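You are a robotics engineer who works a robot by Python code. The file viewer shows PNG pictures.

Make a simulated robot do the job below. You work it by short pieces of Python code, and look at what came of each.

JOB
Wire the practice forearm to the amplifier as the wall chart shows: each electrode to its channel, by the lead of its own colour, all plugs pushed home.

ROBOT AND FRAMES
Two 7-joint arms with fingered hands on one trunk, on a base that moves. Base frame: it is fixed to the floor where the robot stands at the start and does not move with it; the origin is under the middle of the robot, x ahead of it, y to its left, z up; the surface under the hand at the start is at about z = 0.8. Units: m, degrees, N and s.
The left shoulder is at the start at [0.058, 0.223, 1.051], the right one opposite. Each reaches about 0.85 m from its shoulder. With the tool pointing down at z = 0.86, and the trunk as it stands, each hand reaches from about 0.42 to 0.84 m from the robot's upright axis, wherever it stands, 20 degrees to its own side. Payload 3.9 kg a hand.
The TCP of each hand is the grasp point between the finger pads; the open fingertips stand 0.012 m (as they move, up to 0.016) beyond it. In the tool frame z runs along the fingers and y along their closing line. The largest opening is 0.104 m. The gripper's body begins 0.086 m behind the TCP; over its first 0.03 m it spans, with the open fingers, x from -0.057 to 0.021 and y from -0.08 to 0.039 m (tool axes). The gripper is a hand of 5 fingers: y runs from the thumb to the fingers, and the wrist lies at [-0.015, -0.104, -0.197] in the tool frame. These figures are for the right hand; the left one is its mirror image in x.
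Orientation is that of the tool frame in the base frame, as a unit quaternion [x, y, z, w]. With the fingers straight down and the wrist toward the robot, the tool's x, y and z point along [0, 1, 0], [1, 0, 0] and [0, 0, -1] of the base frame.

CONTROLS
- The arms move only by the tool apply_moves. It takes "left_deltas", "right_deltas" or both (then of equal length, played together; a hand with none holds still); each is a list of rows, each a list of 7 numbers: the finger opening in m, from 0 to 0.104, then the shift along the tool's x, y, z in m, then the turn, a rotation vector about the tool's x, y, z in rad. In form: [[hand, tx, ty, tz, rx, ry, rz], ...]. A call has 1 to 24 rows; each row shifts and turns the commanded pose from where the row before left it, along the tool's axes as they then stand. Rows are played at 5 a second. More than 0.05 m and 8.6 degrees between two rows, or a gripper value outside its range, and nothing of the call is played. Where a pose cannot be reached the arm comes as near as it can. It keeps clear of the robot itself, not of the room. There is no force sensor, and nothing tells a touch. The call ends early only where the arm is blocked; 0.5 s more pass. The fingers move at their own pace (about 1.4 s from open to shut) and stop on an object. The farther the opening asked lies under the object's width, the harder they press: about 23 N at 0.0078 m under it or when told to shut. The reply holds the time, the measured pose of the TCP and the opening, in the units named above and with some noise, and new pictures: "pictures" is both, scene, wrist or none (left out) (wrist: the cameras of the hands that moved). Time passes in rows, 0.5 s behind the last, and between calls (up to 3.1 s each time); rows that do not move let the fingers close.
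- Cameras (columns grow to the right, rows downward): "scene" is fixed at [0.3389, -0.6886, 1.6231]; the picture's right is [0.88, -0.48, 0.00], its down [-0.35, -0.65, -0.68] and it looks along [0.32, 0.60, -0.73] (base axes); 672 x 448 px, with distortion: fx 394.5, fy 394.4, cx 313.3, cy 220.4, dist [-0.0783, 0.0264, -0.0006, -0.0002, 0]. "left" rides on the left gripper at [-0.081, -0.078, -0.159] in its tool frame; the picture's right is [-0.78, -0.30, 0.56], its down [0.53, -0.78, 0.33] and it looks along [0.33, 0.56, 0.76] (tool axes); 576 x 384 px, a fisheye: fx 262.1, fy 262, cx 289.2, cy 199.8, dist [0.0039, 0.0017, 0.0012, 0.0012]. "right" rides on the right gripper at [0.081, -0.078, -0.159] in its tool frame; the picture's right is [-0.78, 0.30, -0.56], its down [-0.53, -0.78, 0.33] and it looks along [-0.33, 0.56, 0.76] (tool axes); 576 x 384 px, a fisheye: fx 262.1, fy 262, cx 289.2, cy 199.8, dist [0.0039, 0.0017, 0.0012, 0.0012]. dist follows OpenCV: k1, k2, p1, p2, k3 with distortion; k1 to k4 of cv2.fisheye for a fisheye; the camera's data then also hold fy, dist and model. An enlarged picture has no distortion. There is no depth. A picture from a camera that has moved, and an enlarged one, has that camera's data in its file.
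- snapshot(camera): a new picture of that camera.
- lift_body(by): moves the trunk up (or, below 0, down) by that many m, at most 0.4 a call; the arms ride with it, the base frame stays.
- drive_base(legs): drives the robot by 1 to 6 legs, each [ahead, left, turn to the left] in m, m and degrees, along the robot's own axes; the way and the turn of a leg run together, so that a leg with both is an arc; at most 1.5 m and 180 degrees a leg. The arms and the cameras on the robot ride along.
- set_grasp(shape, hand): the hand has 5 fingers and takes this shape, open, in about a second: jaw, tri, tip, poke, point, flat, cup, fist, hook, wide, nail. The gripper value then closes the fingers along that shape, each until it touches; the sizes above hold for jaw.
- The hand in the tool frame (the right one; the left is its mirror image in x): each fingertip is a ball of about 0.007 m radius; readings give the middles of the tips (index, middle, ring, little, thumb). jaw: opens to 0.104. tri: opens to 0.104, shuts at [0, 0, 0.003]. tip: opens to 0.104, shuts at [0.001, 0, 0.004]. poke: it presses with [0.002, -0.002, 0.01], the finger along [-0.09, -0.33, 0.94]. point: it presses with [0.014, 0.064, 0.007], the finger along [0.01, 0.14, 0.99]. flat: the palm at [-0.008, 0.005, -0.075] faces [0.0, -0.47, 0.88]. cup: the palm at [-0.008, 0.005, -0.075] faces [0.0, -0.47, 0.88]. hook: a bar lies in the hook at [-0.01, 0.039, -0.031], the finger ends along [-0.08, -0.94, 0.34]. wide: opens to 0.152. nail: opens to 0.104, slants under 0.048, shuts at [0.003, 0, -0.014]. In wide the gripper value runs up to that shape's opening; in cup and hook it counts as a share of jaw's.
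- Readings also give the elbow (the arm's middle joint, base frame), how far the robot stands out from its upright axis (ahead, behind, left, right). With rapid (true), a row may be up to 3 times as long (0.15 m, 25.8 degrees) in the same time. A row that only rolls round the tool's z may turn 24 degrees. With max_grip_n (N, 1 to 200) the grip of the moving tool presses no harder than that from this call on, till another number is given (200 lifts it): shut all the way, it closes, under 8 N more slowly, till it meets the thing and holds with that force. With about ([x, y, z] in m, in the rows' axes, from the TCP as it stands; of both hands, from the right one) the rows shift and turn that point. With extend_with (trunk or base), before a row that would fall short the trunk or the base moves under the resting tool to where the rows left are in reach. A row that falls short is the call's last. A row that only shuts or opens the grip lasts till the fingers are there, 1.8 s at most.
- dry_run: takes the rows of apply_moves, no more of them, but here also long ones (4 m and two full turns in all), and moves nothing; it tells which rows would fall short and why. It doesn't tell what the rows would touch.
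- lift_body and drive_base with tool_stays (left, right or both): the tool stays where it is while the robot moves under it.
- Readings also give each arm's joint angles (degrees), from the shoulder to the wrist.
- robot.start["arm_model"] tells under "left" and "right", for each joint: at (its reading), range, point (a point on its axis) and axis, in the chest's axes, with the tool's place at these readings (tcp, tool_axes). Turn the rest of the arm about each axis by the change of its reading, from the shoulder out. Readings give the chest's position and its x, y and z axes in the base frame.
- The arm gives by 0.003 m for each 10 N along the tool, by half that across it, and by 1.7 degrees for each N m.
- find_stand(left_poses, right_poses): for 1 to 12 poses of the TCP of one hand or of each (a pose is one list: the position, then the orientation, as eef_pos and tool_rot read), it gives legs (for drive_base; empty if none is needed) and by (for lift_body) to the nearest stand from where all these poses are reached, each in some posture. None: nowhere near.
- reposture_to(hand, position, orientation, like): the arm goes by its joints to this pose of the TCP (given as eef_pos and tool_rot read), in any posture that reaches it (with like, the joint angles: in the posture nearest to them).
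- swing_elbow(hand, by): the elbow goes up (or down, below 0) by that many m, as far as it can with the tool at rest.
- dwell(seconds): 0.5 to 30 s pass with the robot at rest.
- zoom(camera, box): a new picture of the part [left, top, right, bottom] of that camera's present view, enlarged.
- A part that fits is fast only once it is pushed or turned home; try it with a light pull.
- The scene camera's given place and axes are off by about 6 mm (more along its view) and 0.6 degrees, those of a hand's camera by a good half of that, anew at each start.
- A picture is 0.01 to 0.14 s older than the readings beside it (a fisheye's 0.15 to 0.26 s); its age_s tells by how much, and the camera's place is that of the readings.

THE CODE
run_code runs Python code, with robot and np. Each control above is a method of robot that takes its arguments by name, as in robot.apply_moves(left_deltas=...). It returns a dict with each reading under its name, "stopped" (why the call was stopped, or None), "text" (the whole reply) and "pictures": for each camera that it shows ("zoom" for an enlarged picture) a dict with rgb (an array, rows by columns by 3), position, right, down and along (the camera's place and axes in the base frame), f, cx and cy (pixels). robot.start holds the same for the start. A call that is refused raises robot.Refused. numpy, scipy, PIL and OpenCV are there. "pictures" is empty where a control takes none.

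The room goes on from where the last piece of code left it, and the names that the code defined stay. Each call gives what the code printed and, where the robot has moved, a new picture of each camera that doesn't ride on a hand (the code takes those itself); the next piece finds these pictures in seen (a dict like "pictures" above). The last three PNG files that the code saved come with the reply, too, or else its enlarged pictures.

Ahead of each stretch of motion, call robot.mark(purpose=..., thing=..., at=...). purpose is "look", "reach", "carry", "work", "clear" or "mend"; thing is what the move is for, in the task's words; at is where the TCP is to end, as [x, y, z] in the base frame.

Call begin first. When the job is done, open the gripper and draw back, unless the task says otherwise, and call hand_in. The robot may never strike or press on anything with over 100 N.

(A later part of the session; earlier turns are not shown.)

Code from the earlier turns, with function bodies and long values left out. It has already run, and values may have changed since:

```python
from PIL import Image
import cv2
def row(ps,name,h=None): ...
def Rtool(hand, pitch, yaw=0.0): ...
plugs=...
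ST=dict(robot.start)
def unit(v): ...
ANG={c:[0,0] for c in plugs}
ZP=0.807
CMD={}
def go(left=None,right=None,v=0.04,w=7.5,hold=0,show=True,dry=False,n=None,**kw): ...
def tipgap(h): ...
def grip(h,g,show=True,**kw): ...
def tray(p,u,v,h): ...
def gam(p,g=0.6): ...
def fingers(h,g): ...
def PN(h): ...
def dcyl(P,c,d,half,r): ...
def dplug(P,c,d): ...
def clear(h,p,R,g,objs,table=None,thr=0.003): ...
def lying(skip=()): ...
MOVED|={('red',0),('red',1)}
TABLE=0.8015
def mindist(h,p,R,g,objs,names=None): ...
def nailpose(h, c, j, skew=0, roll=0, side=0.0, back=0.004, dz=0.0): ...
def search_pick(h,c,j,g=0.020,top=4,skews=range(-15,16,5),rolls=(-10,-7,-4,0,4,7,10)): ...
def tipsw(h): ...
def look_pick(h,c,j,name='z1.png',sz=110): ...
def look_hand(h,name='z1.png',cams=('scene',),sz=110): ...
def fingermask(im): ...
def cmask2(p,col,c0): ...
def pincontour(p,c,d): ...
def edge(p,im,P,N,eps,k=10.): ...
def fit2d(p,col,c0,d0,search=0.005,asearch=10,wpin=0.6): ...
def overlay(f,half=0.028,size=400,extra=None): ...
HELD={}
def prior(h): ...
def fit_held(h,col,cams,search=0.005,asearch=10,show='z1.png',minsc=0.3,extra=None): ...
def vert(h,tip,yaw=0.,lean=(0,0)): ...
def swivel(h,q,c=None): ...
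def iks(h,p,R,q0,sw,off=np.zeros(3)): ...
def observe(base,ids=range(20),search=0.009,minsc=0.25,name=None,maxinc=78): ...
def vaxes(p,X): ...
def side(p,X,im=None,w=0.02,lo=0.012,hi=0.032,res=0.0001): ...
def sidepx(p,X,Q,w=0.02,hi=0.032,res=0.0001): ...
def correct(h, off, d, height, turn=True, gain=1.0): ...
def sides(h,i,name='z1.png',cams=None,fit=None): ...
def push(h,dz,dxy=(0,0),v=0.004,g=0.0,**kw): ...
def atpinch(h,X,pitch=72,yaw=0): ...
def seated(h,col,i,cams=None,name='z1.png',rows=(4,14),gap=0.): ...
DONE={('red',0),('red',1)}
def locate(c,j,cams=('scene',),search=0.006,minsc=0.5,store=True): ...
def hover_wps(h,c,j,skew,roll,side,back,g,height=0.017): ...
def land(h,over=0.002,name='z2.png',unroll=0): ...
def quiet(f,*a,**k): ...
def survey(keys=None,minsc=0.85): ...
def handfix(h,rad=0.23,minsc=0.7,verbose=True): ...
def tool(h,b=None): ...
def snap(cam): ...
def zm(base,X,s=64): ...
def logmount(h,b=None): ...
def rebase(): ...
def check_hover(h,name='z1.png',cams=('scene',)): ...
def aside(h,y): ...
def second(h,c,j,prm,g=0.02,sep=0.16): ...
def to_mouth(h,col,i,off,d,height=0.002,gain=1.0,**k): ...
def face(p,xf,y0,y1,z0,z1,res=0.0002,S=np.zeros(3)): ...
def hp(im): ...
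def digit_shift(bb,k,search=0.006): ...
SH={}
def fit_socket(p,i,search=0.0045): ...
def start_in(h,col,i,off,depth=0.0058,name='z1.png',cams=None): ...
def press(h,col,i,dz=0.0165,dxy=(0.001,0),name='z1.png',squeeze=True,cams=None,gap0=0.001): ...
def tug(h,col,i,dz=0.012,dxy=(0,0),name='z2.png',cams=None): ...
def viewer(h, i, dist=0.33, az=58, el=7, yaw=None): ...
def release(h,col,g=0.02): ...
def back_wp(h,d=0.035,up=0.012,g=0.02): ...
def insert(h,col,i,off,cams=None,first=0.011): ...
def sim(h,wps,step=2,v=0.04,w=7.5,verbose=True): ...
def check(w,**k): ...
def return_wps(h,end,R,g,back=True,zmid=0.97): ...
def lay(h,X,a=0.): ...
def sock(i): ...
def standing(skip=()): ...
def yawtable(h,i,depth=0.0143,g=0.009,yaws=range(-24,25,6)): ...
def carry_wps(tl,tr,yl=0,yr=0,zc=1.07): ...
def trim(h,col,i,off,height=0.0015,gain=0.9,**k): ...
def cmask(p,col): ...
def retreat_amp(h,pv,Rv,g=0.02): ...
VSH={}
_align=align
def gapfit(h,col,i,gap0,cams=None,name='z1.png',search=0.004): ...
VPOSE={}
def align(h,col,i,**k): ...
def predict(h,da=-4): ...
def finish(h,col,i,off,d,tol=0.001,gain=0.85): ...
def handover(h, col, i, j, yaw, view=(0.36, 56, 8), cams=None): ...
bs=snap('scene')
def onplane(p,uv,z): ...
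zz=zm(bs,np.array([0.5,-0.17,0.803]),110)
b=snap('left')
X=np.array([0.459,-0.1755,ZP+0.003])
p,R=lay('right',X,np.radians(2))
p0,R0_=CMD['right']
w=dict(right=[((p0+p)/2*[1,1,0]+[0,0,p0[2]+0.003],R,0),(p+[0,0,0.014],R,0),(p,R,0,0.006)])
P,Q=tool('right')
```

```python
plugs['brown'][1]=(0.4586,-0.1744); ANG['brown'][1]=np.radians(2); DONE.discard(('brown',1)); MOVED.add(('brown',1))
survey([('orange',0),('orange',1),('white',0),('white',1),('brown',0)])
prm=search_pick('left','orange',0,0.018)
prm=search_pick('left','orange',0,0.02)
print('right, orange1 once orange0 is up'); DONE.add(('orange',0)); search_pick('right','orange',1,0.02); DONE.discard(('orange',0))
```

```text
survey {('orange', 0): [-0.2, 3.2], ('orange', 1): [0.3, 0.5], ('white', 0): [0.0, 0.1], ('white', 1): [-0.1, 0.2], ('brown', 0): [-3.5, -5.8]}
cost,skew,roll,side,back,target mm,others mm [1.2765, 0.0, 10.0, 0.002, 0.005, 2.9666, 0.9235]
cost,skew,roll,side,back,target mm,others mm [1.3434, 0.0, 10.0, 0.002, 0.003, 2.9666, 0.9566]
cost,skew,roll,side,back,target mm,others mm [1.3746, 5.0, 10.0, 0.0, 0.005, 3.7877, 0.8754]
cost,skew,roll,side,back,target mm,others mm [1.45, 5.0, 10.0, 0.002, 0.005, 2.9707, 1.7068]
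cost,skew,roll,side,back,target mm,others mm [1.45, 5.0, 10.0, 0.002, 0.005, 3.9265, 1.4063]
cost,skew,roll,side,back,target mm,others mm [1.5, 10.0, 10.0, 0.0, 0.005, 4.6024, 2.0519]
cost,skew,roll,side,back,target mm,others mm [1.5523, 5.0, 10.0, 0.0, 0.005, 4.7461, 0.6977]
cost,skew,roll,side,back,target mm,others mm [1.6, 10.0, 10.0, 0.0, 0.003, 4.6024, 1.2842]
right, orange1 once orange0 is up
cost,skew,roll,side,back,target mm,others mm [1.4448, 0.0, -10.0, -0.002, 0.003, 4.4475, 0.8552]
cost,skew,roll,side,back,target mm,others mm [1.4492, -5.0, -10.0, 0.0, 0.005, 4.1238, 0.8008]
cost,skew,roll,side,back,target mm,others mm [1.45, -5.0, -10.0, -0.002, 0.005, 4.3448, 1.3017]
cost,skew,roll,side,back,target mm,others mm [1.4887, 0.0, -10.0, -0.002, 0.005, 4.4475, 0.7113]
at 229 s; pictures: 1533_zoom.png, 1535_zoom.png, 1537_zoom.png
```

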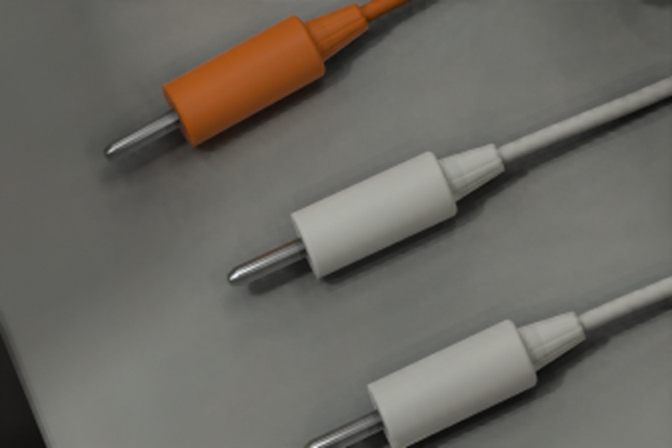

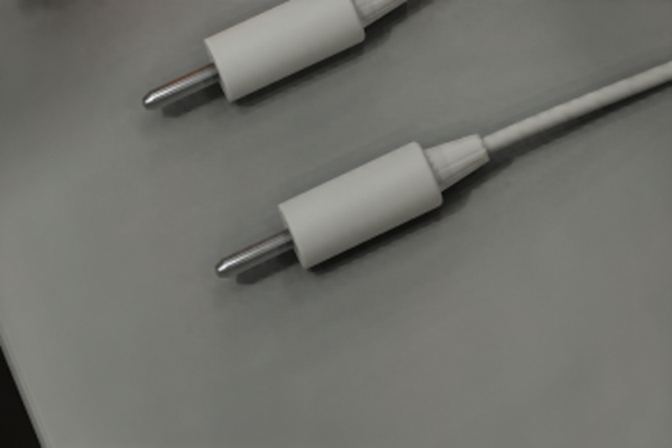

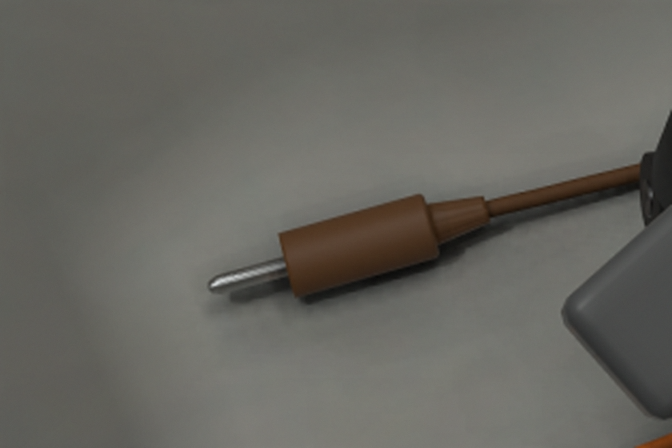

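```python
print(plugs['orange'],np.degrees(ANG['orange']))
for sk,ro,sd,bk in [(0,0,0,0.005),(0,5,0.002,0.005),(0,8,0.002,0.005),(5,7,0.002,0.005),(5,9,0.002,0.005)]:
    p,R=nailpose('left','orange',0,sk,ro,sd,bk); print(sk,ro,sd,bk,clear('left',p,R,0.018,lying([('orange',0)]),TABLE,0.003))
DONE.add(('orange',0))
for sk,ro,sd,bk in [(0,0,0,0.005),(0,-6,-0.002,0.005),(-5,-7,-0.002,0.005),(-5,-9,-0.002,0.005)]:
    p,R=nailpose('right','orange',1,sk,ro,sd,bk); print(sk,ro,sd,bk,clear('right',p,R,0.02,lying([('orange',1)]),TABLE,0.003))
DONE.discard(('orange',0))
```

```text
[(np.float64(0.4019058137261556), np.float64(-0.15756322737543915)), (np.float64(0.3931165397896304), np.float64(-0.19605643765796593))] [-3.3143  5.1773]
0 0 0 0.005 [('idist', ('orange', 1), 'body', np.float64(-5.6)), ('idist', ('orange', 1), 'tail', np.float64(-4.0)), ('imid', ('orange', 1), 'body', np.float64(-6.0)), ('imid', ('orange', 1), 'tail', np.float64(-4.4)), ('imid', 'table', np.float64(2.9)), ('ring', ('brown', 1), 'body', np.float64(-1.8)), ('ring', ('brown', 1), 'pin', np.float64(0.2)), ('little', ('brown', 1), 'body', np.float64(2.7))]
0 5 0.002 0.005 [('idist', ('orange', 1), 'body', np.float64(-2.1)), ('idist', ('orange', 1), 'tail', np.float64(0.4)), ('imid', ('orange', 1), 'body', np.float64(-2.5)), ('imid', ('orange', 1), 'tail', np.float64(0.0)), ('tprox', 'table', np.float64(1.8)), ('ring', ('brown', 1), 'body', np.float64(0.1)), ('ring', ('brown', 1), 'pin', np.float64(2.6))]
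0 8 0.002 0.005 [('idist', ('orange', 1), 'body', np.float64(-0.1)), ('idist', ('orange', 1), 'tail', np.float64(2.5)), ('imid', ('orange', 1), 'body', np.float64(-0.5)), ('imid', ('orange', 1), 'tail', np.float64(2.1)), ('tprox', 'table', np.float64(0.4)), ('ring', ('brown', 1), 'body', np.float64(1.4))]
5 7 0.002 0.005 [('idist', ('orange', 1), 'body', np.float64(0.3)), ('idist', ('orange', 1), 'tail', np.float64(1.7)), ('imid', ('orange', 1), 'body', np.float64(-0.1)), ('imid', ('orange', 1), 'tail', np.float64(1.3)), ('tprox', 'table', np.float64(0.9)), ('ring', ('brown', 1), 'body', np.float64(0.6))]
5 9 0.002 0.005 [('idist', ('orange', 1), 'body', np.float64(1.5)), ('imid', ('orange', 1), 'body', np.float64(1.1)), ('imid', ('orange', 1), 'tail', np.float64(2.7)), ('tprox', 'table', np.float64(-0.1)), ('ring', ('brown', 1), 'body', np.float64(1.7))]
0 0 0 0.005 [('imid', 'table', np.float64(2.9)), ('tdist', ('white', 0), 'body', np.float64(-7.3)), ('tprox', ('white', 0), 'body', np.float64(-6.6)), ('tprox', ('white', 0), 'tail', np.float64(2.6)), ('ring', ('brown', 1), 'pin', np.float64(0.0)), ('little', ('brown', 1), 'body', np.float64(2.7))]
0 -6 -0.002 0.005 [('imid', 'table', np.float64(0.7)), ('tdist', ('white', 0), 'body', np.float64(-1.9)), ('tprox', ('white', 0), 'body', np.float64(-2.2)), ('ring', ('brown', 1), 'pin', np.float64(-0.1)), ('little', ('brown', 1), 'body', np.float64(2.5))]
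-5 -7 -0.002 0.005 [('imid', 'table', np.float64(0.3)), ('tdist', ('white', 0), 'body', np.float64(-0.9)), ('tprox', ('white', 0), 'body', np.float64(-1.4)), ('ring', ('brown', 1), 'pin', np.float64(0.4))]
-5 -9 -0.002 0.005 [('imid', 'table', np.float64(-0.4)), ('tdist', ('white', 0), 'body', np.float64(0.7)), ('tprox', ('white', 0), 'body', np.float64(0.4)), ('ring', ('brown', 1), 'pin', np.float64(0.4))]
at 229 s; pictures: none, as the robot has not moved
```

```python
pl_,Rl_=hover_wps('left','orange',0,5,8,0.002,0.005,0.018)
p0,R0_=CMD['right']; l0,RL0=CMD['left']
w=dict(right=[(p0+[0,0,0.02],R0_,0.018,0.008),(p0+[0,-0.06,0.06],R0_,0.02),(np.array([0.44,-0.335,0.885]),Rtool('right',-21,0),0.02)],
       left=[(l0+(pl_-l0)*0.05,RL0,0.018,0.004),(pl_+[0.006,0.03,0.04],Rl_,0.018),(pl_,Rl_,0.018,0.02)])
check(w,v=0.03)
robot.mark(purpose='clear',thing='brown plug',at=[0.44,-0.335,0.885])
grip('right',0.018,max_grip_n=5); HELD.pop('right',None)
robot.mark(purpose='reach',thing='orange lead, left plug',at=list(pl_-[0,0,0.017]))
go(**w,v=0.03)
check_hover('left')
Image.fromarray(gam(zm(snap('scene'),np.array([0.5,-0.17,0.803]),110),0.7)).save('z2.png')
```

```text
right end q [ 70.  65. -50. 109. 123. -93. -38.] j6 max -77 j5 103..123 j7 -38..-20 max err mm 0.0 lowest elbow [ 0.36 -0.53  0.92] max step 5
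left end q [ 82.  28. -83. 113. 101. -51.  -8.] j6 max -51 j5 101..124 j7 -29..-7 max err mm 0.0 lowest elbow [0.43 0.27 0.96] max step 5
13 rows; ['every row is in reach']
right grip 0.018 reads 0.0189 tips 0.02 [0.0033, 0.017, -0.0138] [0.0032, -0.0173, -0.0154] t 230.1
left p [ 0.4037 -0.1578  0.8152] gap 0.0176 elbow z 0.96 q [ 82  29 -83 114 101 -52  -7] | err mm [-0.2  0.2  1.3] deg [ 0.  -0.2  0. ]
right p [ 0.4406 -0.3343  0.8847] gap 0.0197 elbow z 0.99 q [ 70  66 -50 110 123 -92 -37] | err mm [ 0.6  0.7 -0.3] deg [-0.  -0.3 -0.2]
  left orange 0 [ 0.4022 -0.157 ] ang 3.9 score 0.92
  scene orange 0 [ 0.4026 -0.1563] ang 5.0 score 0.79
left to go mm [  1.    0.6 -18.7] tipgap 0.0183
at 234 s; pictures: scene, z1.png, z2.png
```

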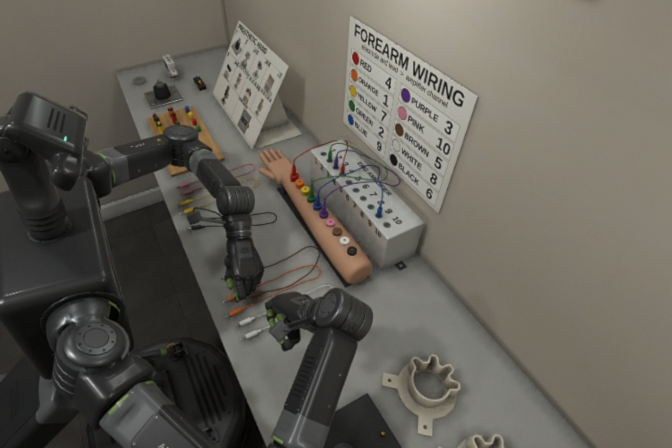

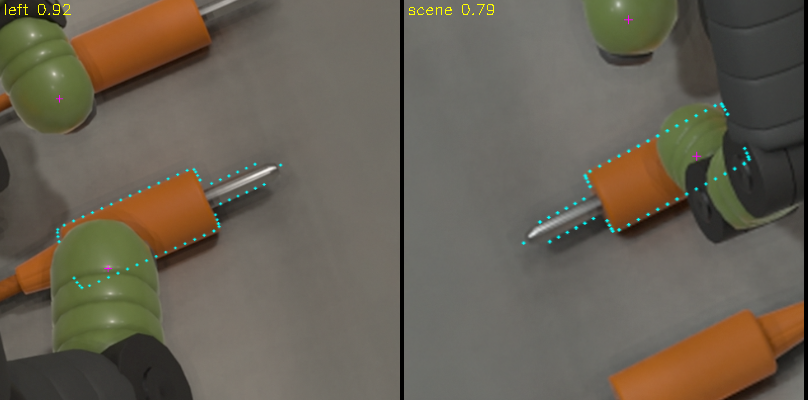

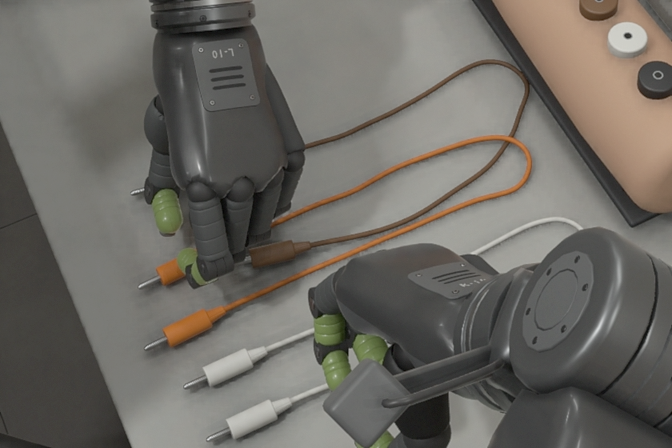

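```python
fs=land('left',over=0.002)
locate('orange',1); survey([('white',0),('brown',1)])
search_pick('right','orange',1,0.02)
```

```text
landed lag mm [ 1.7 -0.6  1.8]
left grip 0.0 reads 0.0072 tips 0.0071 [-0.004, 0.0094, -0.0138] [-0.0029, -0.0119, -0.0152] t 236.2
tipgap 0.0088
left centre [-7.4 -1.3 -9.5] alpha 20.4 skew -1.3 miss mm [0.0, 0.4, 0.4] scores [1.09, 1.07, 0.98]
  scene orange 1 [ 0.3923 -0.1965] ang 3.9 score 0.98
survey {('white', 0): [-0.0, -0.0], ('brown', 1): [-5.2, -0.5]}
cost,skew,roll,side,back,target mm,others mm [1.85, -15.0, -10.0, 0.0, 0.003, 3.5155, 1.1384]
cost,skew,roll,side,back,target mm,others mm [2.05, -15.0, -10.0, -0.002, 0.003, 3.8306, 1.3596]
cost,skew,roll,side,back,target mm,others mm [2.0511, -15.0, -10.0, -0.002, 0.005, 3.8306, 0.8989]
cost,skew,roll,side,back,target mm,others mm [2.237, -15.0, -10.0, 0.0, 0.005, 3.5155, 0.513]
at 238 s; pictures: scene, z2.png
```

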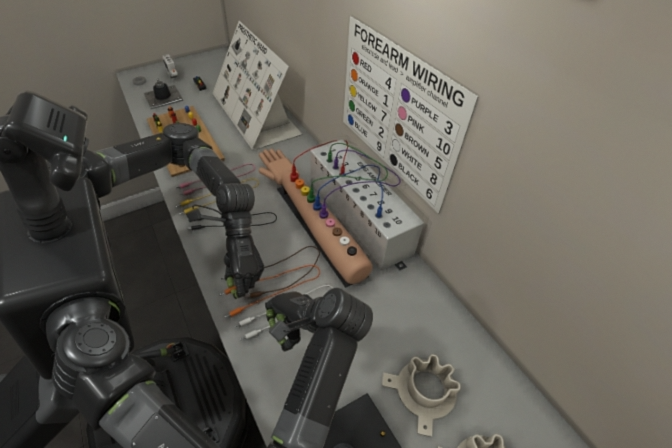

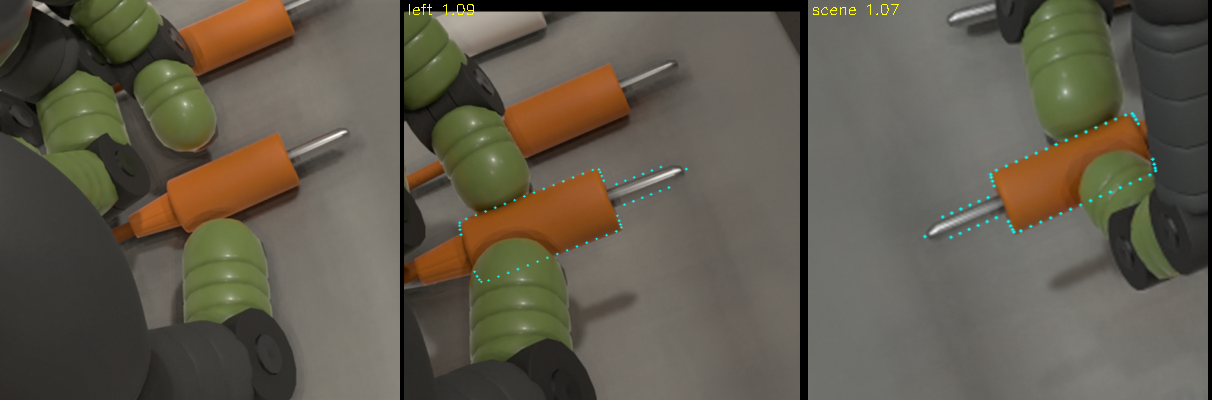

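```python
for sk,ro,sd,bk in [(0,-8,-0.002,0.003),(-5,-8,-0.002,0.003),(-5,-8,-0.002,0.005),(-8,-8,-0.002,0.004),(-10,-8,-0.002,0.004)]:
    p,R=nailpose('right','orange',1,sk,ro,sd,bk); print(sk,ro,sd,bk,[(a[0],a[1],a[2],float(a[-1])) for a in clear('right',p,R,0.02,lying([('orange',1)]),TABLE,0.002)])
```

```text
0 -8 -0.002 0.003 [('imid', 'table', np.float64(-0.1), -0.1), ('tdist', ('white', 0), 'body', -0.5), ('tprox', ('white', 0), 'body', -0.3), ('ring', ('brown', 1), 'pin', -1.7), ('little', ('brown', 1), 'body', 1.9)]
-5 -8 -0.002 0.003 [('imid', 'table', np.float64(-0.1), -0.1), ('tdist', ('white', 0), 'body', -0.3), ('tprox', ('white', 0), 'body', -0.4), ('ring', ('brown', 1), 'pin', -1.2)]
-5 -8 -0.002 0.005 [('imid', 'table', np.float64(-0.1), -0.1), ('tdist', ('white', 0), 'body', -0.3), ('tprox', ('white', 0), 'body', -0.4), ('ring', ('brown', 1), 'pin', -1.2)]
-8 -8 -0.002 0.004 [('imid', 'table', np.float64(-0.1), -0.1), ('tdist', ('white', 0), 'body', -0.2), ('tprox', ('white', 0), 'body', -0.5), ('ring', ('brown', 1), 'pin', -0.9)]
-10 -8 -0.002 0.004 [('imid', 'table', np.float64(-0.1), -0.1), ('tdist', ('white', 0), 'body', -0.1), ('tprox', ('white', 0), 'body', -0.5), ('ring', ('brown', 1), 'pin', -0.6)]
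at 238 s; pictures: none, as the robot has not moved
```

```python
second('right','orange',1,(-4,-8,-0.002,0.0045),g=0.02)
```

```text
left p [ 0.4646 -0.0376  0.8862] gap 0.0068 elbow z 1.01 q [ 91  38 -74 109 116 -77 -33] | err mm [-0.2 -0.9  1.2] deg [-0.2  0.2  0. ]
right p [ 0.3933 -0.1947  0.8134] gap 0.0197 elbow z 0.94 q [ 70  44 -63 121 103 -86 -17] | err mm [-0.5  2.  -0.5] deg [0.1 0.1 0. ]
  right orange 1 [ 0.392  -0.1986] ang 3.6 score 1.00
  scene orange 1 [ 0.3924 -0.1978] ang 4.0 score 0.86
right to go mm [  0.3  -2.8 -16.7] tipgap 0.0209
at 241 s; pictures: scene, z1.png
```

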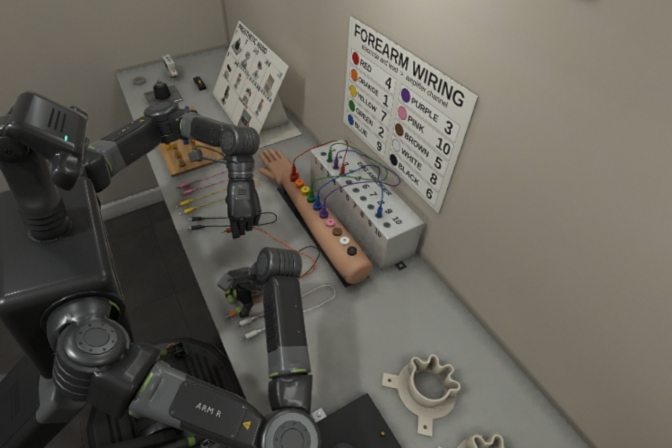

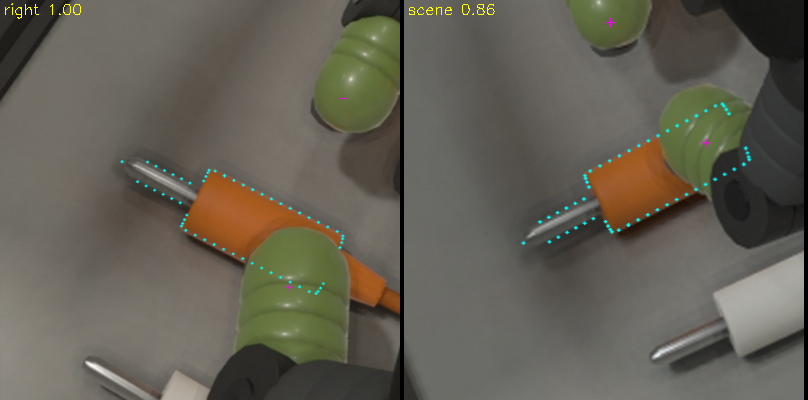

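```python
fs=land('right',over=0.0027)
Image.fromarray(gam(zm(snap('scene'),np.array([0.52,-0.13,0.81]),130),0.7)).save('z1.png')
```

```text
landed lag mm [-0.5  2.3  1.7]
right grip 0.0 reads 0.0081 tips 0.0075 [0.0041, 0.0086, -0.014] [0.0027, -0.0131, -0.0161] t 243.3
tipgap 0.0075
right centre [  5.8   0.3 -10.2] alpha 21.7 skew -1.1 miss mm [0.2, 1.1, 0.4] scores [1.01, 1.0, 0.99]
at 245 s; pictures: scene, z2.png, z1.png
```

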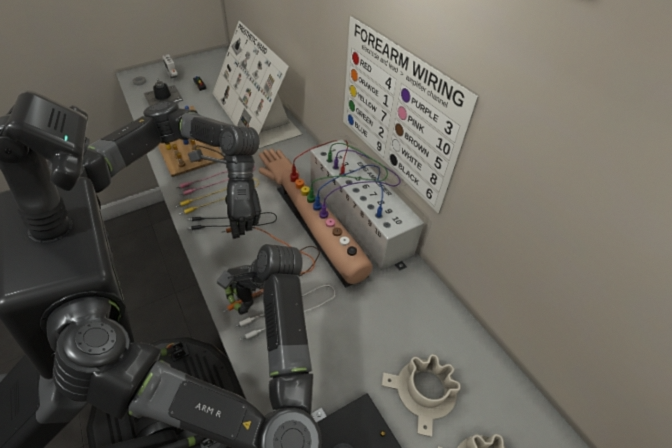

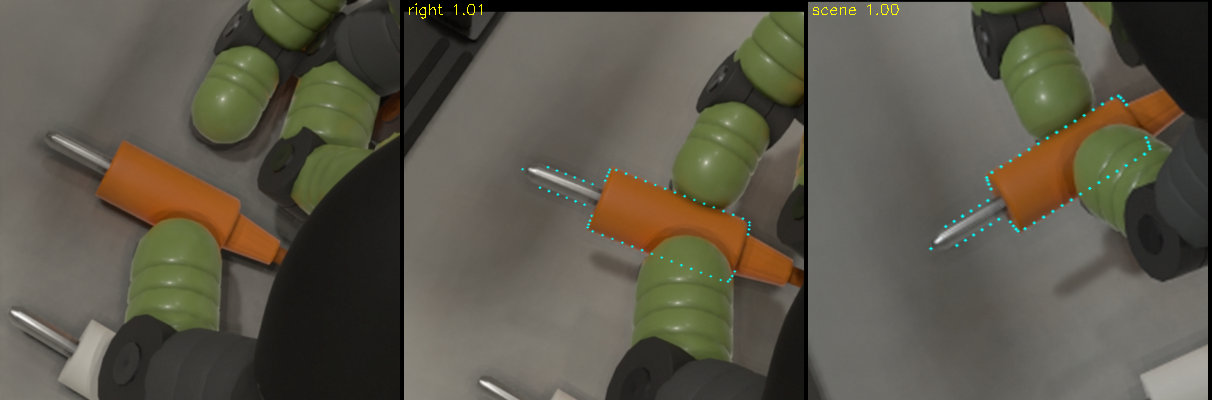

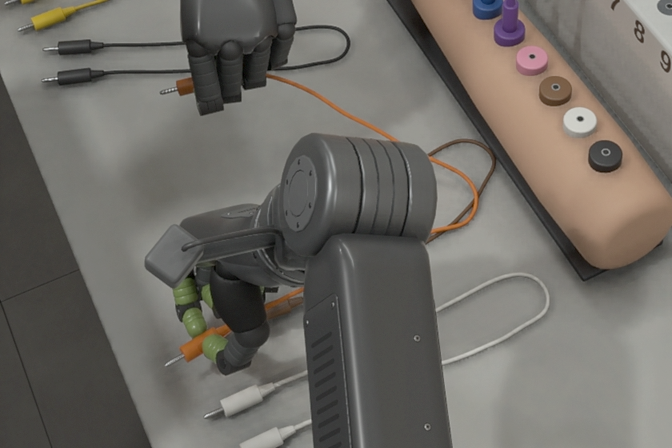

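```python
bs=snap('scene'); bl=snap('left'); br=snap('right')
X=np.array([0.77,0.06,0.95])
zs=zm(bs,X,70); 
print({k:(np.round(b['position'],3)) for k,b in dict(s=bs,l=bl,r=br).items()})
row([gam(zs,0.7)],'z1.png'); row([gam(bl,0.7),gam(br,0.7)],'z2.png')
predict('left'); predict('right',-6)
yawtable('left',10); yawtable('right',1)
```

```text
{'s': array([ 0.334, -0.684,  1.625]), 'l': array([0.433, 0.058, 1.058]), 'r': array([ 0.382, -0.254,  1.003])}
left 10 {-24: 6.5, -18: 3.5, -12: 0.5, -6: -2.4, 0: -5.0, 6: -7.1, 12: -9.9, 18: -10.3, 24: -9.4}
right 1 {-24: -10.0, -18: -11.7, -12: -8.5, -6: -6.3, 0: -3.9, 6: -1.7, 12: 0.9, 18: 3.6, 24: 6.5}
at 245 s; pictures: z1.png, z2.png
```

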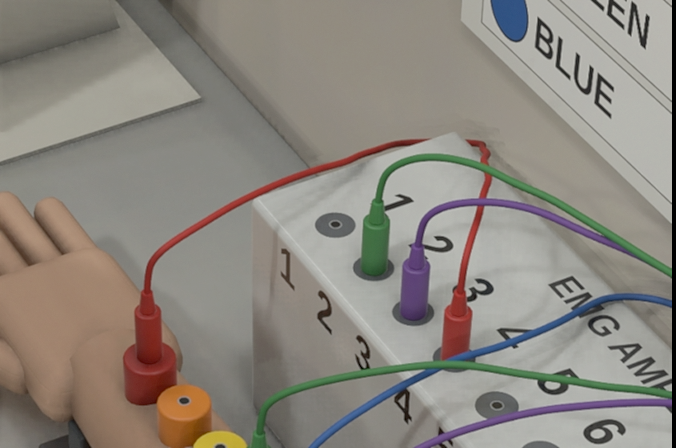

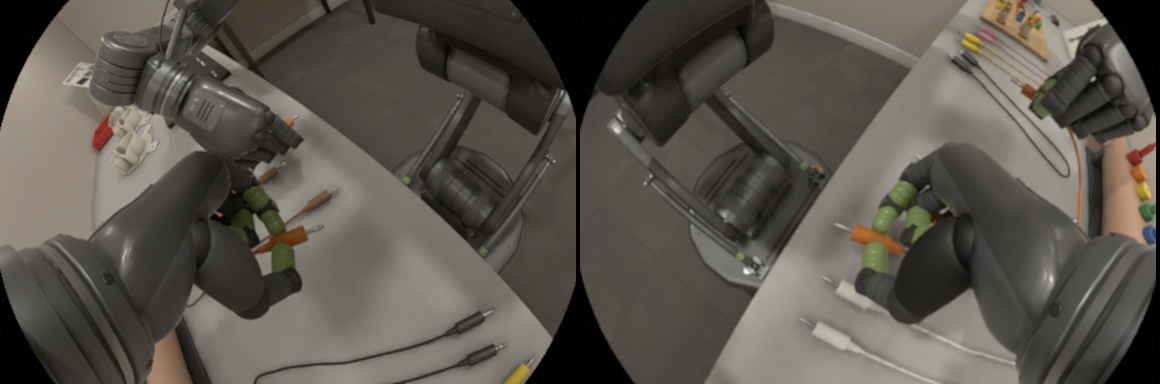

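```python
w=carry_wps(sock(10)+[0,-0.003,0.045],np.array([0.675,-0.065,0.965]),-18,12)
for h in w: print(h,[np.round(x[0],3) for x in w[h]])
check(w,v=0.038,w=6.5) if False else (sim('left',w['left']),sim('right',w['right']),go(**w,v=0.038,w=6.5,dry=True))
```

```text
left [array([ 0.485, -0.032,  0.955]), array([0.52 , 0.014, 1.02 ]), array([0.63 , 0.067, 1.07 ]), array([0.794, 0.076, 1.007])]
right [array([ 0.414, -0.194,  0.894]), array([ 0.52 , -0.138,  1.02 ]), array([ 0.63 , -0.074,  1.07 ]), array([ 0.687, -0.063,  0.995])]
left end q [  79.   43.  -49.   78.  113.  -45. -120.] j6 max -44 j5 99..119 j7 -120..-27 max err mm 0.0 lowest elbow [0.39 0.34 0.97] max step 10
right end q [ 77.  30. -60. 110.  44. -41. -49.] j6 max -41 j5 44..108 j7 -49..-17 max err mm 0.0 lowest elbow [ 0.42 -0.46  0.95] max step 10
19 rows; ['every row is in reach']
at 245 s; pictures: scene
```

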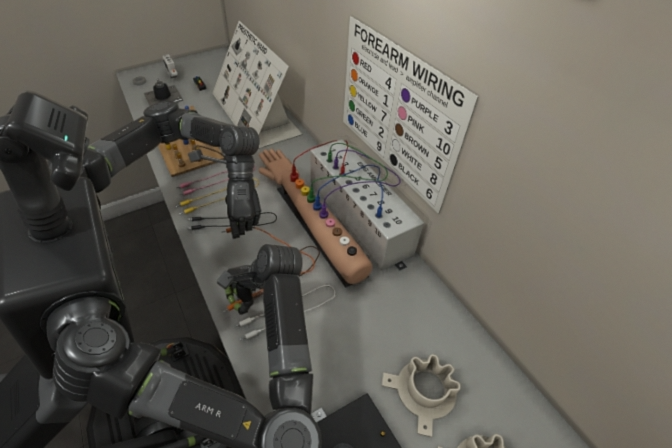

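```python
w=carry_wps(sock(10)+[0,-0.003,0.045],np.array([0.668,-0.065,0.965]),-18,12)
robot.mark(purpose='carry',thing='orange lead, plug to channel 1',at=list(w['left'][-1][0]))
go(**w,v=0.038,w=6.5)
fs=fit_held('left','orange',['right'],show=None)
X=sock(10)+[0,0,0.025]
bs=snap('scene'); bl=snap('left'); br=snap('right')
zl=zm(bl,X,150); zr=zm(br,X,100); zs=zm(bs,X,50)
row([gam(zl,0.7),gam(zr,0.7)],'z1.png'); row([gam(zs,0.7)],'z2.png')
```

```text
left p [0.7929 0.0768 1.0054] gap 0.0068 elbow z 0.98 q [  79   43  -50   79  113  -44 -120] | err mm [-0.7  0.7 -1.1] deg [0.1 0.1 0.3]
right p [ 0.6809 -0.0623  0.9939] gap 0.0058 elbow z 0.94 q [ 76  30 -59 112  42 -42 -48] | err mm [ 1.2  0.6 -1.2] deg [-0.2 -0.1  0.1]
left centre [ -7.6  -1.6 -10.2] alpha 16.2 skew -2.2 miss mm [0.2, 1.1] scores [1.18, 1.13]
at 250 s; pictures: scene, z1.png, z2.png
```

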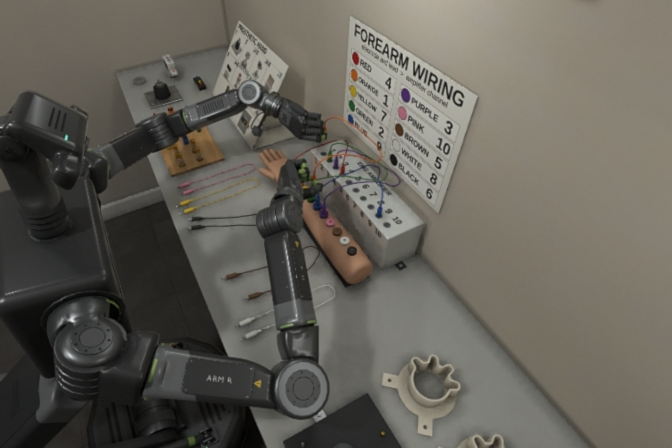

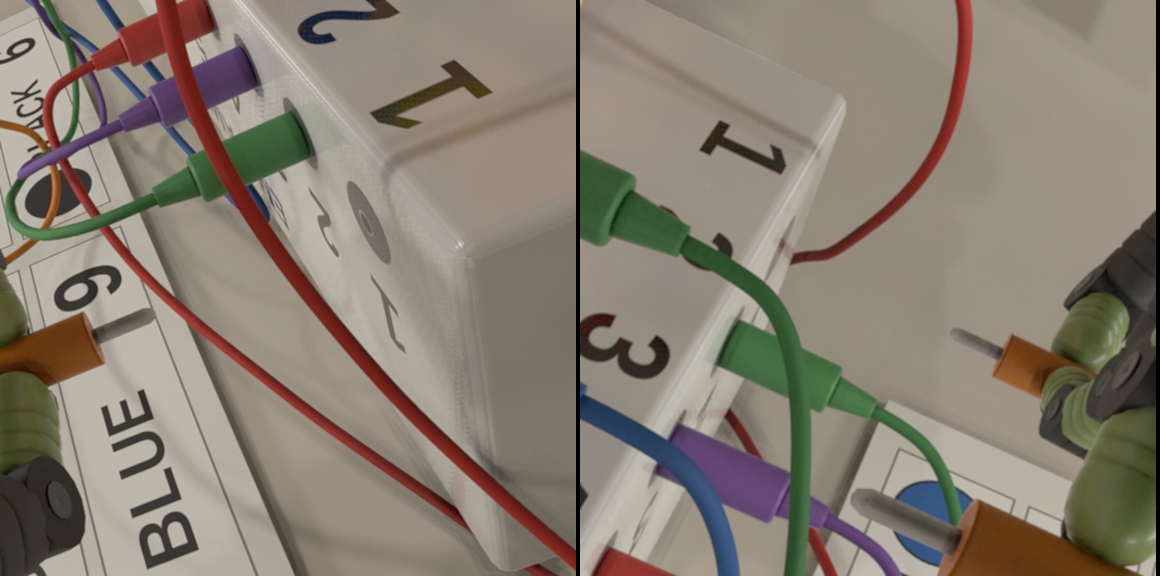

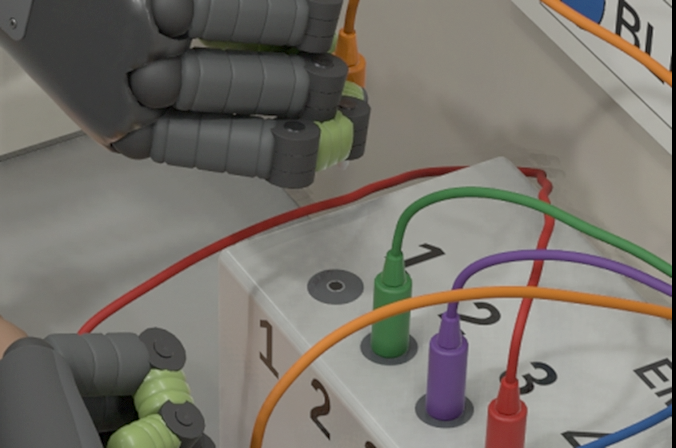

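```python
def rayof(p,uv):
    return unit(np.array(p['along'])+np.array(p['right'])*(uv[0]-p['cx'])/p['f']+np.array(p['down'])*(uv[1]-p['cy'])/p['f'])
def tri_poly(pa,A_,pb,B_):
    B_=np.array(B_,float); t=np.linspace(0,len(B_)-1,300); Bs=np.stack([np.interp(t,np.arange(len(B_)),B_[:,k]) for k in (0,1)],1)
    oa,ob=np.array(pa['position']),np.array(pb['position']); RB_=np.array([rayof(pb,u) for u in Bs]); out=[]
    for u in A_:
        ra=rayof(pa,u); n=np.cross(ra,RB_); dist=np.abs(n@(ob-oa))/np.linalg.norm(n,axis=1); k=dist.argmin(); rb=RB_[k]
        s=np.linalg.lstsq(np.stack([ra,-rb],1),ob-oa,rcond=None)[0]; out.append(np.r_[oa+ra*s[0],dist[k]*1e3])
    return np.array(out)
print(np.round(tri_poly(zl,[(178,50),(205,150),(250,240),(320,330),(400,405),(480,475),(560,545)],zs,[(80,332),(130,298),(180,267),(230,242),(290,216),(340,200),(400,177),(450,171),(500,171)]),3))
print(sock(10))
```

```text
[[0.725 0.086 0.955 0.198]
 [0.744 0.088 0.957 0.074]
 [0.764 0.092 0.955 0.118]
 [0.785 0.1   0.949 0.059]
 [0.803 0.11  0.941 0.131]
 [0.818 0.12  0.932 0.097]
 [0.833 0.13  0.924 0.051]]
[0.783  0.0838 0.9298]
at 250 s; pictures: none, as the robot has not moved
```

```python
p,R=vert('left',sock(10)+[0,0,0.009],-18)
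go(left=[(p+[0,-0.002,0.015],R,0),(p,R,0,0.008)],v=0.014,show=False)
fit_held('left','orange',['right'],show=None)
off_,d_=align('left','orange',10)
```

```text
left centre [-9.1 -1.2 -8.7] alpha 16.6 skew -2.3 miss mm [0.3, 1.4] scores [0.84, 1.11]
  left: tip right of hole -2.70 mm, up 10.0 mm; socket shift [2.  0.3]
  right: tip right of hole 5.40 mm, up 10.3 mm; socket shift [-3.7 -0.5]
left tip-hole mm [ 5.76 -1.83 10.2 ] lean deg [0.3 0.2] miss [0.1, 0.1] model tip [ 1.8 -0.7  8.4]
at 251 s; pictures: scene, z1.png
```

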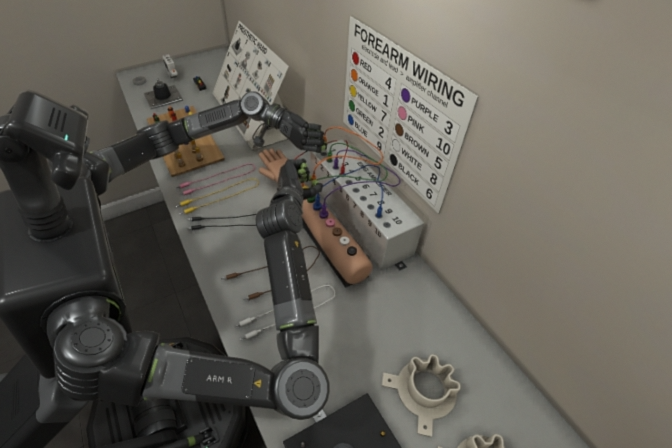

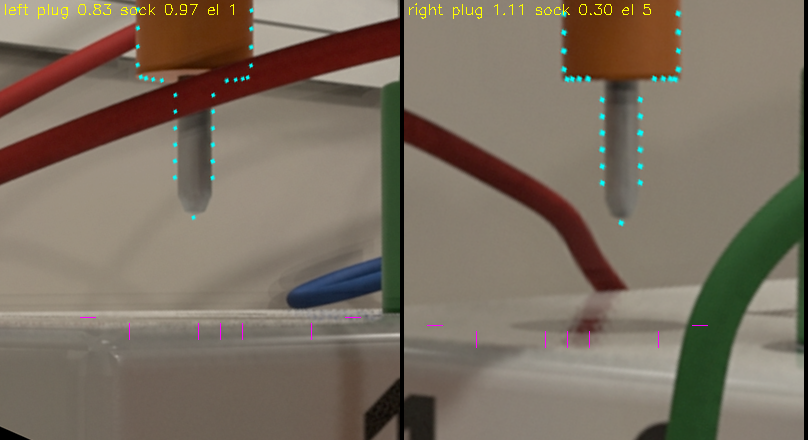

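```python
br=snap('right'); z=zm(br,sock(10)+[0,0,0.005],60)
im=side(z,sock(10),w=0.025,lo=0.012,hi=0.03,res=0.00006).astype(float)
im=np.clip((im-60)*2.2,0,255).astype(np.uint8)
for k in range(-20,21,5): 
    x=int((k*0.001+0.025)/0.00006); cv2.line(im,(x,im.shape[0]-30),(x,im.shape[0]),(255,0,255),1); cv2.putText(im,str(k),(x-8,im.shape[0]-35),0,0.4,(255,255,0),1)
Image.fromarray(im).save('z1.png')
```

```text
at 251 s; pictures: z1.png
```

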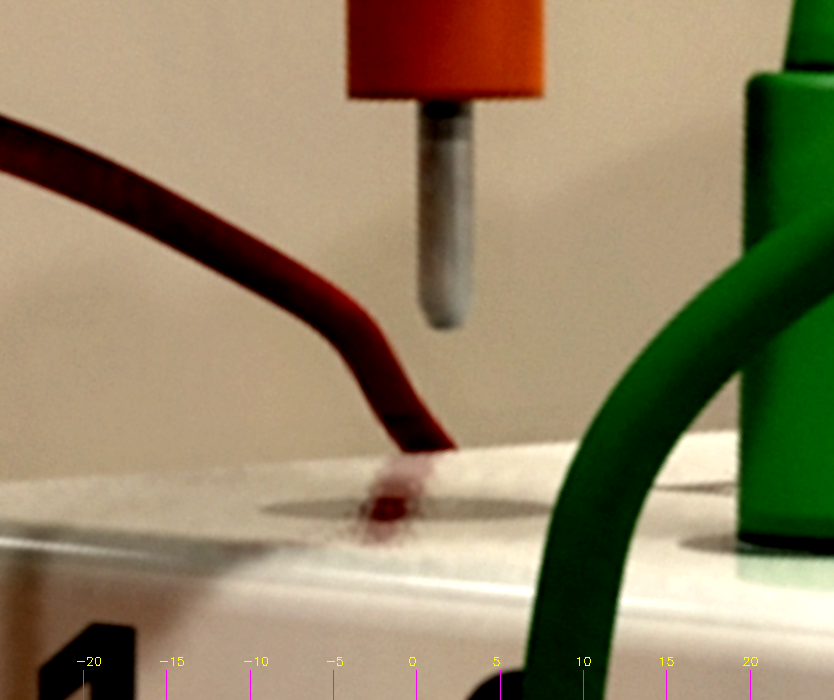

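```python
man={'right':(-0.4,-0.6)}
def align(h,col,i,**k):
    r=_align(h,col,i,**k); VSH.clear(); VSH.update(SH)
    for c_,v_ in (k.get('man') or {}).items(): VSH[c_]=np.array(v_)/1e3
    o='left' if h=='right' else 'right'; b=snap(o); VPOSE[o,i]={k_:b[k_] for k_ in('position','right','down','along')}; return r
off_,d_=align('left','orange',10,man=man,name=None)
off_,d_=to_mouth('left','orange',10,off_*[0.85,0.85,1],d_,height=0.002,gain=0.85,man=man)
```

```text
left: tip right of hole -2.50 mm, up 10.2 mm; socket shift [2.  0.3]
  right: tip right of hole 2.10 mm, up 10.3 mm; socket shift [-0.4 -0.6]
left tip-hole mm [ 3.27  0.33 10.25] lean deg [ 0.  -0.2] miss [0.0, 0.0] model tip [ 1.8 -0.7  8.4]
  left: tip right of hole -0.50 mm, up 3.1 mm; socket shift [ 2.7 -0.8]
  right: tip right of hole -0.10 mm, up 2.7 mm; socket shift [-0.4 -0.6]
left tip-hole mm [0.31 0.43 2.88] lean deg [-0.5  0.4] miss [0.3, 0.2] model tip [-1.2 -1.4  0.3]
at 252 s; pictures: scene, z1.png
```

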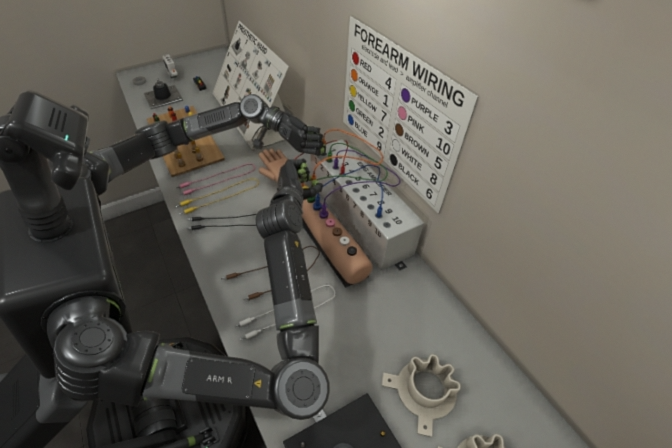

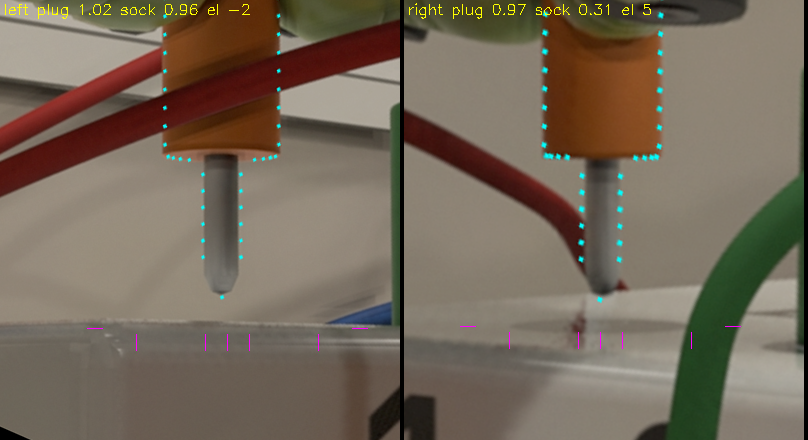

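```python
res=insert('left','orange',10,off_*[0.7,0.7,1])
```

```text
gap mm [(11.6, 0.54), (10.9, 0.47)] top leans toward x,y [-2.8 -0.2] lag [ 0.6 -0.5  2. ]
[-0.004, 0.0089, -0.0122] [-0.0014, -0.0107, -0.015]
gap mm [(4.7, 0.51), (4.5, 0.51)] top leans toward x,y [ 0.5 -1.8] lag [ 1.  -0.6  4.8]
[-0.0034, 0.0091, -0.0128] [-0.0002, -0.0107, -0.0151]
gap mm [(5.1, 0.39), (-2.6, 0.35)] top leans toward x,y [-0.4 -3.8] lag [ 0.1 -1.3  7.4]
at 257 s; pictures: scene, z1.png, z2.png
```

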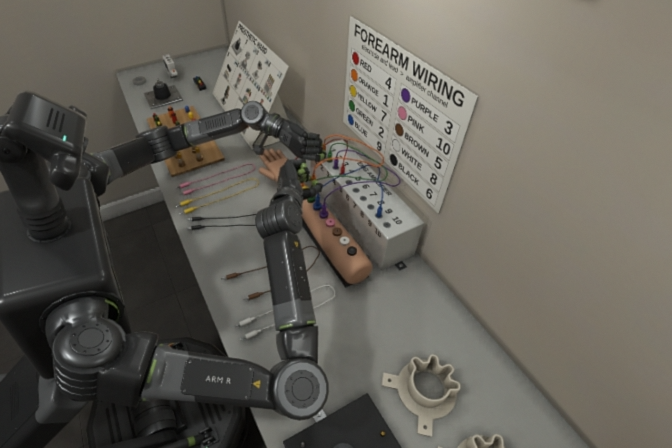

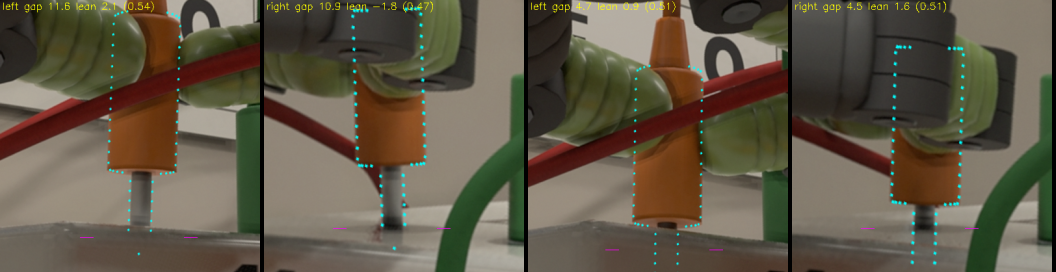

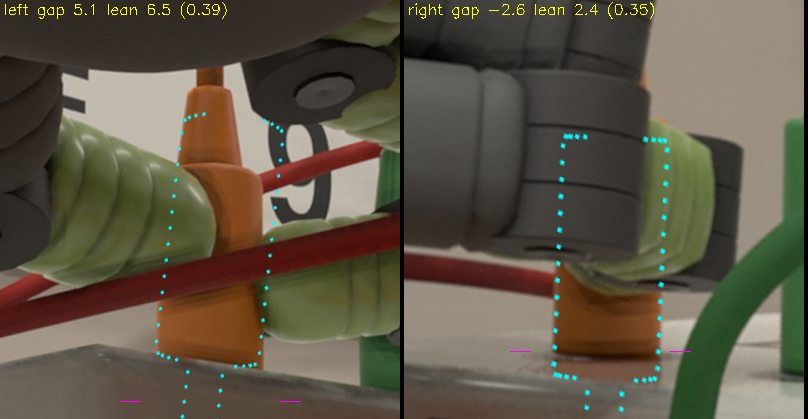

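```python
a=sides('left',10,None,cams=['right'])
o=tug('left','orange',10,0.011,name=None)
b=sides('left',10,None)
row(a+b,'z1.png')
```

```text
gap mm [(5.1, 0.37), (0.2, 0.38)] top leans toward x,y [-0.7 -3.5] lag [-0.8 -0.9 -1.1]
at 258 s; pictures: scene, z1.png
```

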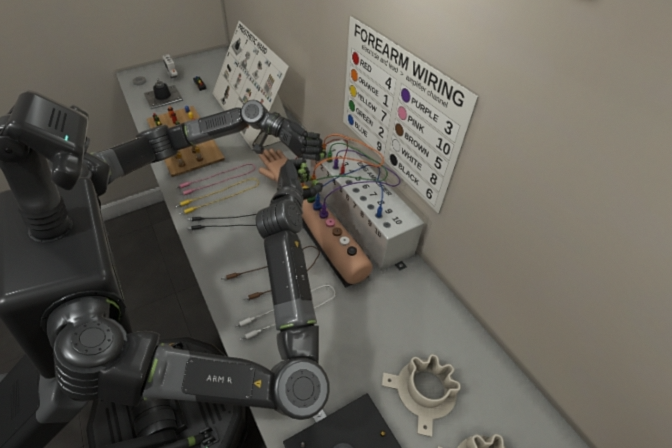

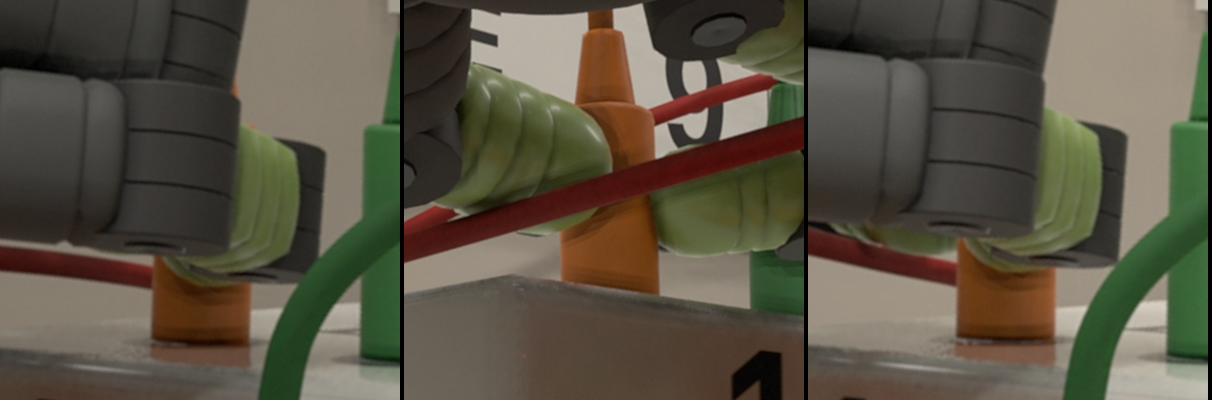

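```python
off_,d_=handover('left','orange',10,1,17)
```

```text
right centre [ 6.1  0.3 -7.8] alpha 13.1 skew -1.1 miss mm [0.2, 1.1] scores [0.97, 1.15]
left end q [  51.   83.  -38.  105.  143.  -36. -138.] j6 max -36 j5 114..143 j7 -138..-115 max err mm 0.0 lowest elbow [0.37 0.35 0.94] max step 12
right end q [ 72.  14. -65.  95.  32. -32. -51.] j6 max -32 j5 32..43 j7 -51..-47 max err mm 0.0 lowest elbow [ 0.44 -0.37  0.91] max step 6
15 rows; ['every row is in reach']
left p [0.644  0.2357 0.9723] gap 0.0204 elbow z 1.01 q [  48   82  -34  105  141  -37 -138] | err mm [0.8 1.5 1. ] deg [-0.1 -0.2 -0.2]
right p [0.6988 0.0542 0.9325] gap 0.0051 elbow z 0.91 q [ 72  14 -66  95  32 -32 -51] | err mm [1.1 2.1 0.2] deg [-0.2  0.1  0.1]
right centre [ 6.4 -0.4 -8.8] alpha 13.5 skew -0.3 miss mm [0.0, 0.0] scores [1.22, 1.01]
  right: tip right of hole -0.30 mm, up 9.6 mm; socket shift [-0.  -0.7]
  left: tip right of hole -2.10 mm, up 9.5 mm; socket shift [ 2.5 -0.7]
right tip-hole mm [1.31 1.62 9.69] lean deg [0.  0.8] miss [0.1, 0.1] model tip [-0.5  0.   8.9]
at 262 s; pictures: scene, z3.png, z1.png
```

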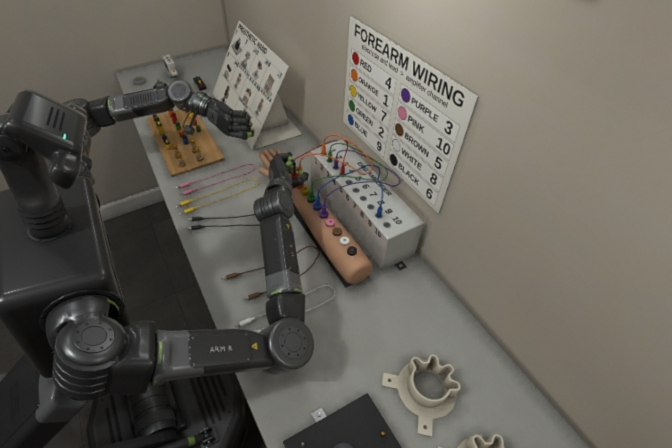

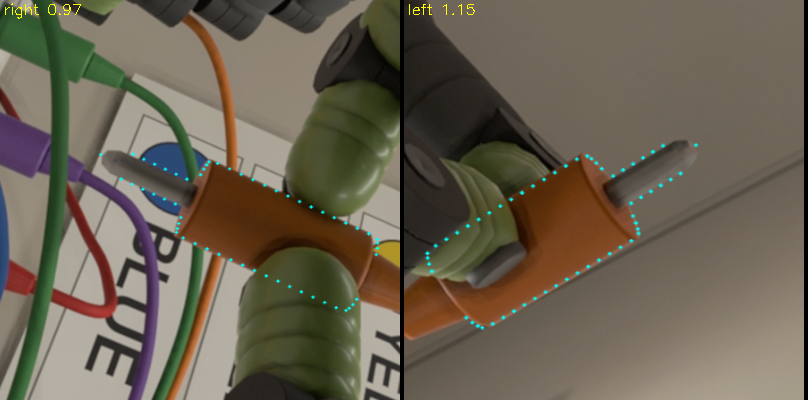

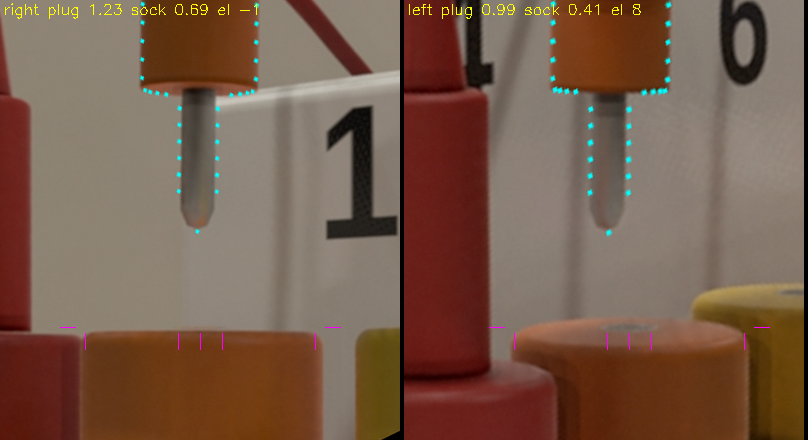

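```python
off_,d_,res=finish('right','orange',1,off_,d_); print(ST['right_elbow'])
```

```text
right: tip right of hole 0.20 mm, up 1.4 mm; socket shift [-0.2 -0.3]
  left: tip right of hole 0.00 mm, up 1.4 mm; socket shift [ 2.8 -0.6]
right tip-hole mm [ 0.09 -0.23  1.35] lean deg [0.6 0.5] miss [0.0, 0.0] model tip [-1.8 -1.6  1. ]
gap mm [(11.0, 0.68), (10.4, 0.56)] top leans toward x,y [-0.6 -1.1] lag [-0.4  0.5  0. ]
[0.0036, 0.0081, -0.0136] [0.0028, -0.0121, -0.0141]
gap mm [(3.8, 0.66), (3.9, 0.53)] top leans toward x,y [1.4 1.9] lag [-0.9  2.6  4.4]
[0.004, 0.0088, -0.0126] [0.001, -0.0118, -0.0143]
gap mm [(0.6, 0.29), (-1.0, 0.22)] top leans toward x,y [0.1 1.6] lag [-0.8  1.8  5.1]
[0.429, -0.3736, 0.8958]
at 268 s; pictures: scene, z3.png, z1.png, z2.png
```

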